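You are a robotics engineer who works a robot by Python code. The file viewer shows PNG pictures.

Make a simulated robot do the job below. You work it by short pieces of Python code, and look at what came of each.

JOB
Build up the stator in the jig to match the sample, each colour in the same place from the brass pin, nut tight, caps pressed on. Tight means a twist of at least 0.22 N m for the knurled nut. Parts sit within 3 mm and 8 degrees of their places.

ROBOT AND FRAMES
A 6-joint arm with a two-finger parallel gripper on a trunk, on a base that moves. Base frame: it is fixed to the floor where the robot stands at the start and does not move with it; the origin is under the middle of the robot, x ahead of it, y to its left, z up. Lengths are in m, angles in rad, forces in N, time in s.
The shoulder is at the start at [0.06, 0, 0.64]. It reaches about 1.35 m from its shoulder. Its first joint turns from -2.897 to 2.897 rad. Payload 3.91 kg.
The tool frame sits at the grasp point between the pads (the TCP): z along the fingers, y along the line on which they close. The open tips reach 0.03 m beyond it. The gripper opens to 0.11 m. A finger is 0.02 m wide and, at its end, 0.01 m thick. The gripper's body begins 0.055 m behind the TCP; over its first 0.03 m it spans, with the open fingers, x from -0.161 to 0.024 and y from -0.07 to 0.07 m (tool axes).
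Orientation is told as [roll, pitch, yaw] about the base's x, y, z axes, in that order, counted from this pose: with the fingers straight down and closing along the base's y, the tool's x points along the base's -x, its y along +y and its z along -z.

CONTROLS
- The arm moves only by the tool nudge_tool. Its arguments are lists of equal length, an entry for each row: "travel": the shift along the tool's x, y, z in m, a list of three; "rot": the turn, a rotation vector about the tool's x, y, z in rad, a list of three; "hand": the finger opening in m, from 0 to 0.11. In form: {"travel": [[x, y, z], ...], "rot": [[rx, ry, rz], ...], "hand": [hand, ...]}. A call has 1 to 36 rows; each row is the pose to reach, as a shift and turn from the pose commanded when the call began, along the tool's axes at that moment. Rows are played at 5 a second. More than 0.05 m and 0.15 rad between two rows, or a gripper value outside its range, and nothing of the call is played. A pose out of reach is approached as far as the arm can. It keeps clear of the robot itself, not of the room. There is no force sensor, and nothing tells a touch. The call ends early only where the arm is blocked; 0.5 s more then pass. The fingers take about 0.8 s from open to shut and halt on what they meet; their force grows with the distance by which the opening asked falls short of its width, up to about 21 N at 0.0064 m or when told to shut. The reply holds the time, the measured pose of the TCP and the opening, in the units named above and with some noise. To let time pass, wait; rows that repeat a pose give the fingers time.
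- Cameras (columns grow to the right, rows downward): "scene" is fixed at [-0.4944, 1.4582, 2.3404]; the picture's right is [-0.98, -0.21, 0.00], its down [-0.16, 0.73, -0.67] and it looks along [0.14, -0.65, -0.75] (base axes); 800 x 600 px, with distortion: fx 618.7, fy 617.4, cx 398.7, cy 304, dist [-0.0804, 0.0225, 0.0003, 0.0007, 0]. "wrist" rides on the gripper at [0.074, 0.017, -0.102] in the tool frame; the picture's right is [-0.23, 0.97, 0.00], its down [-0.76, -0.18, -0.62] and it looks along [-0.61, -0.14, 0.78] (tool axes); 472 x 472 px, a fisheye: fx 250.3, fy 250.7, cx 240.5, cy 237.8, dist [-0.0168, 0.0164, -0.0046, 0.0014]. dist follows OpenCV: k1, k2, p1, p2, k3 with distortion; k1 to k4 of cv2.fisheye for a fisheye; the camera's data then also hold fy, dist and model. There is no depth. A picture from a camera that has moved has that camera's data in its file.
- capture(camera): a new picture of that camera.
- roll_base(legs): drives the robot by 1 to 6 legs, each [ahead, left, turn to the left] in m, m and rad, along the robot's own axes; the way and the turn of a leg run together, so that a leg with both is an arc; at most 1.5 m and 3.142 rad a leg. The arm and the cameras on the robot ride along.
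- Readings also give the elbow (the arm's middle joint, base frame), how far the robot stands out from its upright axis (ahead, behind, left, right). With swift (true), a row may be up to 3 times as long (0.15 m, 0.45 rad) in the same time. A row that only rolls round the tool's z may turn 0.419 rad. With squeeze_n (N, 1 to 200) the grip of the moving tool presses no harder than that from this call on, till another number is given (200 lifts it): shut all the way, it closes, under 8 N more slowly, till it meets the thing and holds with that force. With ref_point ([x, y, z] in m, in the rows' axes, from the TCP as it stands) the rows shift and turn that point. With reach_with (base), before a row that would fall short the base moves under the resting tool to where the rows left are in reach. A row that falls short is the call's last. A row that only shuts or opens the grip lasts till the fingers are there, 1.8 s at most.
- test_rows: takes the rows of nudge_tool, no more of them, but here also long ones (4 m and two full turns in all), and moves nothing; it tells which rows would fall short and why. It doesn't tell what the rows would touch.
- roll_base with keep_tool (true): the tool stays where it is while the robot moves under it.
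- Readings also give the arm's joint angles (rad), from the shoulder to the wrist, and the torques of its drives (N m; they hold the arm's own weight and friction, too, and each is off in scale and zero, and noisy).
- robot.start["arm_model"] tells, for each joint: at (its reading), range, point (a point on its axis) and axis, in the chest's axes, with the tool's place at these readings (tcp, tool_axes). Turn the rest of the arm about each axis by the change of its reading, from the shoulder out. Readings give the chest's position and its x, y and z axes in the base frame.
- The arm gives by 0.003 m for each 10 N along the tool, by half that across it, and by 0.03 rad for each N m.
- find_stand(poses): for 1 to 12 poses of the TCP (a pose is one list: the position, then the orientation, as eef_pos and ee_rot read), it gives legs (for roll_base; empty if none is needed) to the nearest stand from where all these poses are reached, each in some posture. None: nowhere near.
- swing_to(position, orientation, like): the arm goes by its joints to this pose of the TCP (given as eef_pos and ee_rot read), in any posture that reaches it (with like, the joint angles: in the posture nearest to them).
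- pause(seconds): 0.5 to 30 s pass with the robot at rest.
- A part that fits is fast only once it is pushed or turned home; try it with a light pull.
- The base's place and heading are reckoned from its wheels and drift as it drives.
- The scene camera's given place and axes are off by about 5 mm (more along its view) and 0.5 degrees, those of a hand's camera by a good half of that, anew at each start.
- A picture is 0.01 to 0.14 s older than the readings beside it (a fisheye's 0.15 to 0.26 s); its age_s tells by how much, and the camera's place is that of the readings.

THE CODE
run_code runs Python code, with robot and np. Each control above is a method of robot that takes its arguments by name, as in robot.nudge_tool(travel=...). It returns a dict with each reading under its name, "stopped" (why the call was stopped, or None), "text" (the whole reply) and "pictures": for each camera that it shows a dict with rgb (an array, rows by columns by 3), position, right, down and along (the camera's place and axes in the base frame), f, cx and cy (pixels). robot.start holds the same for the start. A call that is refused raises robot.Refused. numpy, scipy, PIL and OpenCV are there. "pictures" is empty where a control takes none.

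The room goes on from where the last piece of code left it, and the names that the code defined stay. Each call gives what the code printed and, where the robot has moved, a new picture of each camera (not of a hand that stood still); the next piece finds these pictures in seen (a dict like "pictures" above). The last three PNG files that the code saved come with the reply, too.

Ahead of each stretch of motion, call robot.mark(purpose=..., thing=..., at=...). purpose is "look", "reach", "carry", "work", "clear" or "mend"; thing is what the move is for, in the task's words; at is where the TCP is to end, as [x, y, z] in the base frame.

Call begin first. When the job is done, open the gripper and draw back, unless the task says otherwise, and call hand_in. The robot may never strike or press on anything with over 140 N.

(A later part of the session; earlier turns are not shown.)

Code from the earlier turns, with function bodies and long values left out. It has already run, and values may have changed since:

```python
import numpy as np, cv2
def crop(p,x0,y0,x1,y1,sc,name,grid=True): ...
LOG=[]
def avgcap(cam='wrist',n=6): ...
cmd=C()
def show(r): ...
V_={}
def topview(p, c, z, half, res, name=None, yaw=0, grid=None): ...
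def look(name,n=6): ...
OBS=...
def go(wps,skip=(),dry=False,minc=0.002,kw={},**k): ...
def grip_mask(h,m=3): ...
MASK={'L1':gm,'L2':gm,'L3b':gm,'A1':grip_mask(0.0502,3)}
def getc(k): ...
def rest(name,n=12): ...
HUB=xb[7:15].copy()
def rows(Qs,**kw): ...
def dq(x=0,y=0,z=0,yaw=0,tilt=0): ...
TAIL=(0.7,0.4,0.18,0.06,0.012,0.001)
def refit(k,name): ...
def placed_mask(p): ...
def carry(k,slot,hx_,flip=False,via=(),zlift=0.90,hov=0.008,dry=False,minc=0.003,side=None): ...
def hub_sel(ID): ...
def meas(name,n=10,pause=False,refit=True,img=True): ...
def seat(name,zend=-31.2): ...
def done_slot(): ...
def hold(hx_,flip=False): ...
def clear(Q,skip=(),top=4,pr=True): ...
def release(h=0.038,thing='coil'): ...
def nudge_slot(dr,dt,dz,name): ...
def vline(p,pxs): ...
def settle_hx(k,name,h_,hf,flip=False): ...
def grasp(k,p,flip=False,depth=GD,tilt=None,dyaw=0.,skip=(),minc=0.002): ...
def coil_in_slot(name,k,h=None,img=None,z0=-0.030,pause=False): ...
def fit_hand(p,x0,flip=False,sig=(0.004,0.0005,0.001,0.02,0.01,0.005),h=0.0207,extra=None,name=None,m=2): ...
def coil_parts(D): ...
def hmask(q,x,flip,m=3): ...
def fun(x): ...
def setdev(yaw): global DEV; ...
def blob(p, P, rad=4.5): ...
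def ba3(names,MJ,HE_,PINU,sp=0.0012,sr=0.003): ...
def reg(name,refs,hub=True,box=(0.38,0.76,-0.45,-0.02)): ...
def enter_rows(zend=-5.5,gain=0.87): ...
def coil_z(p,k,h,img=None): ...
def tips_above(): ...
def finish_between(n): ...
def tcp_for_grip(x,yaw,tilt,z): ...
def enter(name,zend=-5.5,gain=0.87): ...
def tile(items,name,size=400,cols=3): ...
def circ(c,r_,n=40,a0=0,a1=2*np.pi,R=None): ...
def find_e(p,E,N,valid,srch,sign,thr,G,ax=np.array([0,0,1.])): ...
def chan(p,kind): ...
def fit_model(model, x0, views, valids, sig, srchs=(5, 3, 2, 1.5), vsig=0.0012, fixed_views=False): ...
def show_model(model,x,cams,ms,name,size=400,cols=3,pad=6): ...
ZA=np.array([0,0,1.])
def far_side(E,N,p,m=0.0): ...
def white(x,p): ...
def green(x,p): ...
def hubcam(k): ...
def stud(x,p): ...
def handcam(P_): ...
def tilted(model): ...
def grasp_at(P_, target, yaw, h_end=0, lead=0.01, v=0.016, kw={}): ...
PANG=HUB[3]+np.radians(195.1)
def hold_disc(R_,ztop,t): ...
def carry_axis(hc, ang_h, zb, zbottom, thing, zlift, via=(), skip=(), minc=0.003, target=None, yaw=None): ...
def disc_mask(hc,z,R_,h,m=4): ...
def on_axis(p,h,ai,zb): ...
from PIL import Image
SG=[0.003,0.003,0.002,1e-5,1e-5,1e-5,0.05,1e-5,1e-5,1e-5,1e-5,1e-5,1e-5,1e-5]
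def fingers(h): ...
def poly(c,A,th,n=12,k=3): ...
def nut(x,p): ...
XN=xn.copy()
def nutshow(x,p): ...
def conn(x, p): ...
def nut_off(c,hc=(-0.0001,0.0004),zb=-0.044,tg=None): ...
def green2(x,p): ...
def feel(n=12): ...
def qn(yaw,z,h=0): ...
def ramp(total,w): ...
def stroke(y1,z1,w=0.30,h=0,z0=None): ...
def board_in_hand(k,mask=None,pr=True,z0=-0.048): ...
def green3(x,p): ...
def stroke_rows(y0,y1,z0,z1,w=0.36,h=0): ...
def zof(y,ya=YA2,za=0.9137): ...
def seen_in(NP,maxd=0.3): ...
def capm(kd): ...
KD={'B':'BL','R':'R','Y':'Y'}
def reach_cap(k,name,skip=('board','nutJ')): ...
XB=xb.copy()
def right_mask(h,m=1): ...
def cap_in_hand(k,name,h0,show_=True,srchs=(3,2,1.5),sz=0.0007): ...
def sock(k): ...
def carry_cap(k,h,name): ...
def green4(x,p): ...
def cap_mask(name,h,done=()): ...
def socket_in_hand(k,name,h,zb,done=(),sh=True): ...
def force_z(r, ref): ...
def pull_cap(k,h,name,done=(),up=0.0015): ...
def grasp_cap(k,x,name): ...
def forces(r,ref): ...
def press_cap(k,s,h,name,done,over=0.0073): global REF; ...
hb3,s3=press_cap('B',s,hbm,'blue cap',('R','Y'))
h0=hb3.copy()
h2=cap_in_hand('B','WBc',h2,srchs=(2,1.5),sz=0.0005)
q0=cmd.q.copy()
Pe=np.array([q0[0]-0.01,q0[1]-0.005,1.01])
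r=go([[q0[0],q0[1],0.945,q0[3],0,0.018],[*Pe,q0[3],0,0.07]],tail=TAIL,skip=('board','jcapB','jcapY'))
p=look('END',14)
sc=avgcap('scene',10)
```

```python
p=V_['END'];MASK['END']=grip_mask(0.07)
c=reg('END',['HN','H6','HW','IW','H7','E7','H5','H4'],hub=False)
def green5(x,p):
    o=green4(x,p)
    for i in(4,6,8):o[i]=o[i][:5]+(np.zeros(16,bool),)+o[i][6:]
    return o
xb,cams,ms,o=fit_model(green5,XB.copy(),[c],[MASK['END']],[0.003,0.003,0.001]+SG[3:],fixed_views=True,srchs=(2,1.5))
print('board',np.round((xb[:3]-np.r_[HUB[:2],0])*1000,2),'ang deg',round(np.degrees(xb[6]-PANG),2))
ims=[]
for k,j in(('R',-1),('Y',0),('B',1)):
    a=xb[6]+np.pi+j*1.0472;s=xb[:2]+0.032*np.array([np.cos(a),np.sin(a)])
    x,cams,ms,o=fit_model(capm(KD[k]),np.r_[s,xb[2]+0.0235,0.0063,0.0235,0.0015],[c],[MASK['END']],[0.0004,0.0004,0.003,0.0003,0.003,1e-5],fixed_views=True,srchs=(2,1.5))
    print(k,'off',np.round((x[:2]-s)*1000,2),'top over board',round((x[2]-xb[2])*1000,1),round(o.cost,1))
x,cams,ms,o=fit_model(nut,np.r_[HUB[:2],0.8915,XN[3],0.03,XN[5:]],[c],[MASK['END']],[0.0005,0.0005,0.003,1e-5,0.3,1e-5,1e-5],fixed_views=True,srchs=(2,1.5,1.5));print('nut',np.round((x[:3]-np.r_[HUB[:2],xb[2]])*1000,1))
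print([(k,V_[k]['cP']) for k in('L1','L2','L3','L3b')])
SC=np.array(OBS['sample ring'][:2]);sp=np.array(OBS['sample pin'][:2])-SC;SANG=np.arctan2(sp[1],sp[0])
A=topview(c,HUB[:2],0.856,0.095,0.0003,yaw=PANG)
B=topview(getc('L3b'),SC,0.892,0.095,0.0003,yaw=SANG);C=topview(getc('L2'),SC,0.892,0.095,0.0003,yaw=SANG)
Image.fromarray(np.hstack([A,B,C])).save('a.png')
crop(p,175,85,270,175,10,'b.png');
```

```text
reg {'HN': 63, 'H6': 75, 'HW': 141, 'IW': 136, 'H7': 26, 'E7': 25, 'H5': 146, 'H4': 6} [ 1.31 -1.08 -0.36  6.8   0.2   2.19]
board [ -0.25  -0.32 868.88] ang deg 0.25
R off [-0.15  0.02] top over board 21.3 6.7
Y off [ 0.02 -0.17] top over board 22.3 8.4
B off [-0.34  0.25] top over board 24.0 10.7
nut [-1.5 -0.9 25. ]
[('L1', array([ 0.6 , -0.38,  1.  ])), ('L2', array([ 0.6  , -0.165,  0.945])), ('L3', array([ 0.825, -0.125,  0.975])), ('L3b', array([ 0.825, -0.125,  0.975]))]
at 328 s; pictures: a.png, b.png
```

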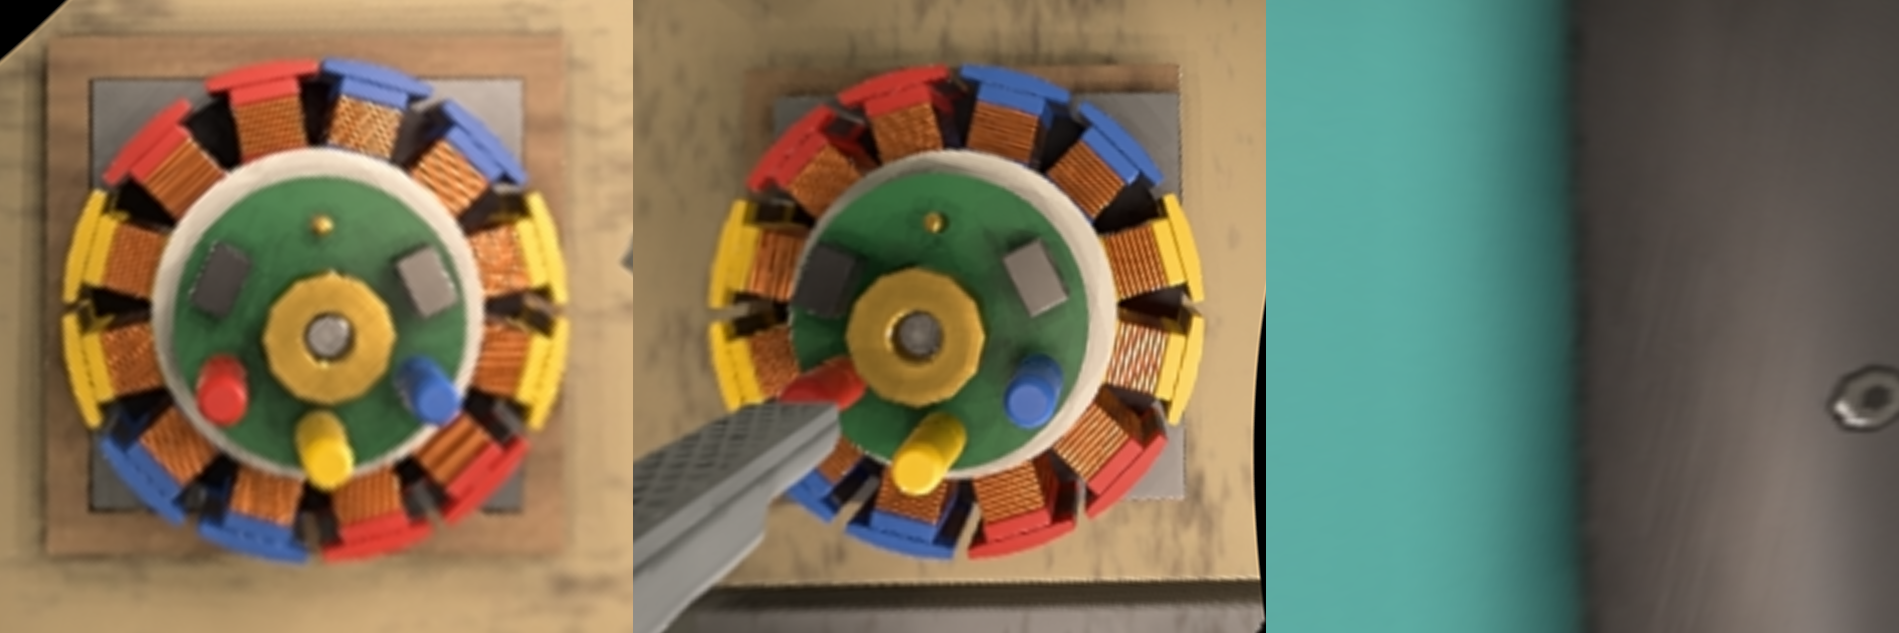

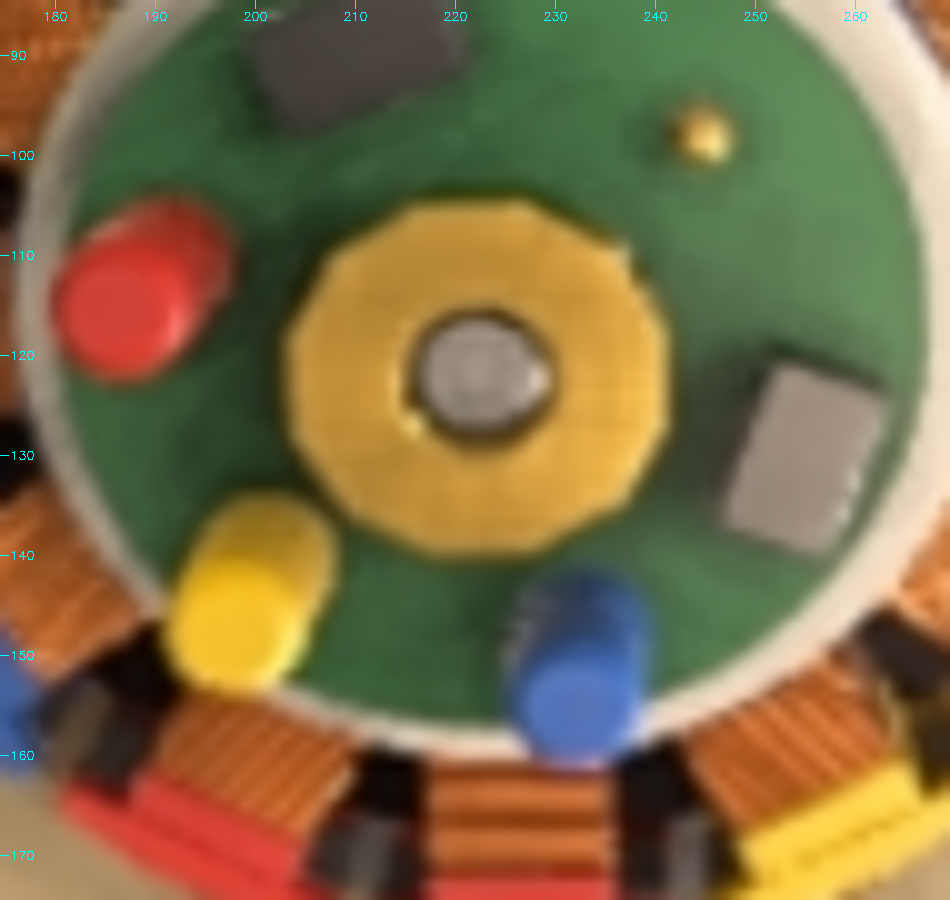

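```python
rr=[r for r in LOG if abs(r['time']-325.9)<0.06][0];pw=dict(rr['pictures']['wrist']);print(pw.get('age_s'))
pw['f32']=pw['rgb'].astype(np.float32)
Image.fromarray(np.hstack([crop(P,205,155,285,225,9,'a.png') for P in(V_['WBc'],pw)])).save('a.png')
# joint fit of the three caps in the last picture: socket foot and cap top, sharing the board's pose
p=rest('END2',20);MASK['END2']=MASK['END']
c=reg('END2',['HN','H6','HW','IW','H7','E7','H5'],hub=False)
def stack(x,p):
    out=green5(x[:14],p)[:2];cx,cy,z1,an=x[0],x[1],x[2],x[6]
    for i,(k,j) in enumerate((('R',-1),('Y',0),('B',1))):
        a=an+np.pi+j*1.0472;s=(cx+0.032*np.cos(a),cy+0.032*np.sin(a));h=x[14+i]
        out+=capm(KD[k])([s[0],s[1],z1+h,x[17],0.0157,0.0015],p)[1:]
        E,N=circ((s[0],s[1],z1),x[18],20);out.append((E,N,KD[k],-1,10,~far_side(E,N,p,-0.03),1,3,ZA))
    out+=nut([cx+x[19],cy+x[20],z1+x[21],XN[3],x[22],XN[5],XN[6]],p)[:2]
    return out
x,cams,ms,o=fit_model(stack,np.r_[xb,0.0235,0.0235,0.0235,0.0062,0.007,0,0,0.022,0.03],[c],[MASK['END2']],[0.003,0.003,0.002]+SG[3:]+[0.005]*3+[0.0003,0.0003,0.0004,0.0004,0.003,0.3],fixed_views=True,srchs=(2,1.5,1.5))
print('board',np.round((x[:3]-np.r_[HUB[:2],0])*1000,2),np.degrees(x[6]-PANG),'caps',np.round(x[14:]*1000,2),o.cost)
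show_model(stack,x,cams,ms,'b.png',size=1000,cols=1,pad=5)
```

```text
Traceback (most recent call last):
  File "code152", line 2, in <module>
    rr=[r for r in LOG if abs(r['time']-325.9)<0.06][0];pw=dict(rr['pictures']['wrist']);print(pw.get('age_s'))
                                                                ~~~~~~~~~~~~~~^^^^^^^^^
KeyError: 'wrist'
at 328 s; pictures: none, as the robot has not moved
```

```python
p=rest('END2',24);MASK['END2']=MASK['END']
c=reg('END2',['HN','H6','HW','IW','H7','E7','H5'],hub=False)
def stack(x,p):
    out=green5(x[:14],p)[:2];cx,cy,z1,an=x[0],x[1],x[2],x[6]
    for i,(k,j) in enumerate((('R',-1),('Y',0),('B',1))):
        a=an+np.pi+j*1.0472;s=(cx+0.032*np.cos(a),cy+0.032*np.sin(a));h=x[14+i]
        out+=capm(KD[k])([s[0],s[1],z1+h,x[17],0.0157,0.0015],p)[1:]
        E,N=circ((s[0],s[1],z1),x[18],20);out.append((E,N,KD[k],-1,10,~far_side(E,N,p,-0.03),1,3,ZA))
    out+=nut([cx+x[19],cy+x[20],z1+x[21],XN[3],x[22],XN[5],XN[6]],p)[:2]
    return out
x,cams,ms,o=fit_model(stack,np.r_[xb,0.0235,0.0235,0.0235,0.0062,0.007,0,0,0.022,0.03],[c],[MASK['END2']],[0.003,0.003,0.002]+SG[3:]+[0.005]*3+[0.0003,0.0003,0.0004,0.0004,0.003,0.3],fixed_views=True,srchs=(2,1.5,1.5))
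print('board',np.round((x[:3]-np.r_[HUB[:2],0])*1000,2),np.degrees(x[6]-PANG),'caps',np.round(x[14:]*1000,2),o.cost)
show_model(stack,x,cams,ms,'b.png',size=1000,cols=1,pad=5)
sc=avgcap('scene',30);Image.fromarray(sc['rgb'][184:216,136:232]).resize((1536,512),Image.BICUBIC).save('a.png')
```

```text
END2 cam-in-read [ 0.0729  0.0177 -0.1034] cam-in-cmd [ 0.0724  0.0192 -0.1026] [-0.6074 -0.1433  0.7814] [-0.2291  0.9734  0.0004]
reg {'HN': 63, 'H6': 75, 'HW': 142, 'IW': 137, 'H7': 27, 'E7': 25, 'H5': 148} [ 1.68 -0.82 -0.47  5.69 -0.42  2.07]
board [ -0.19  -0.29 868.62] 0.1348752837436505 caps [21.8  23.26 23.69  6.35  6.68 -0.48 -0.12 23.14 48.37] 55.57554761336942
at 329 s; pictures: scene, wrist, b.png, a.png
```

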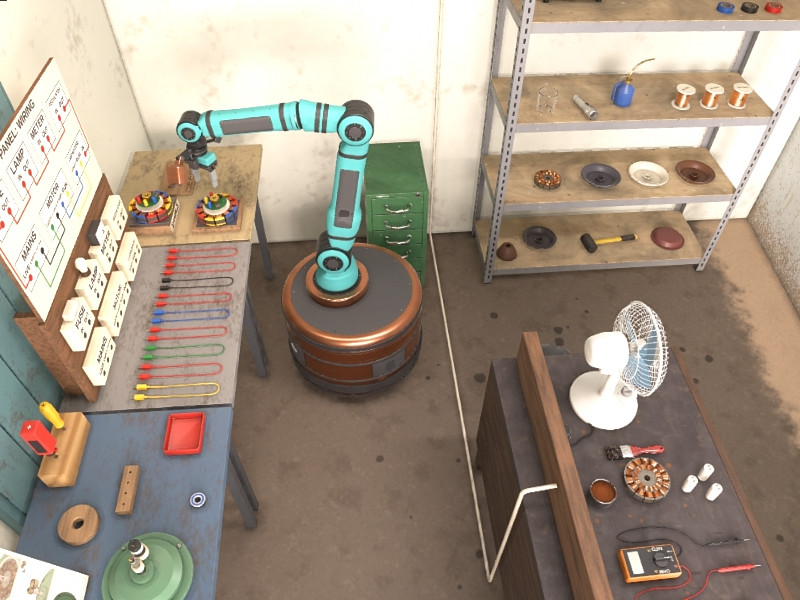

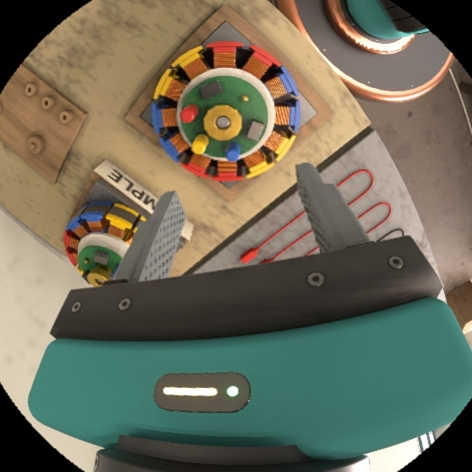

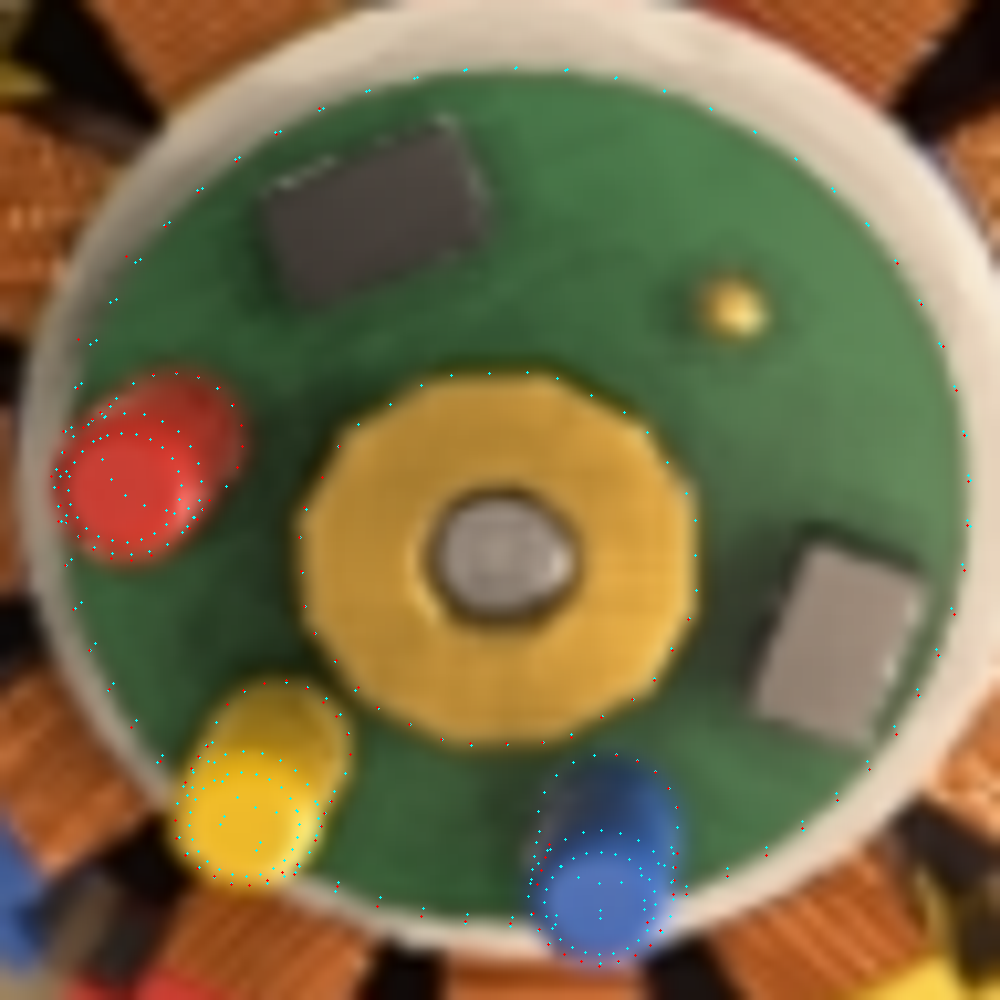

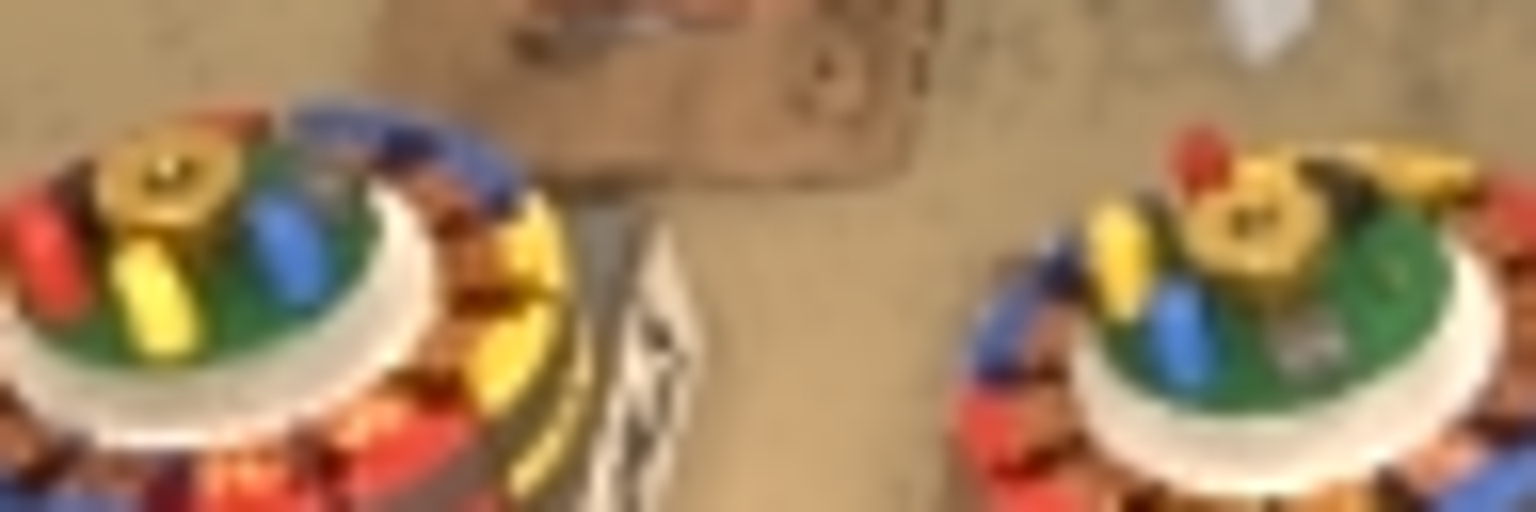

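Request:
hand_in()

```text
Handed in.
```

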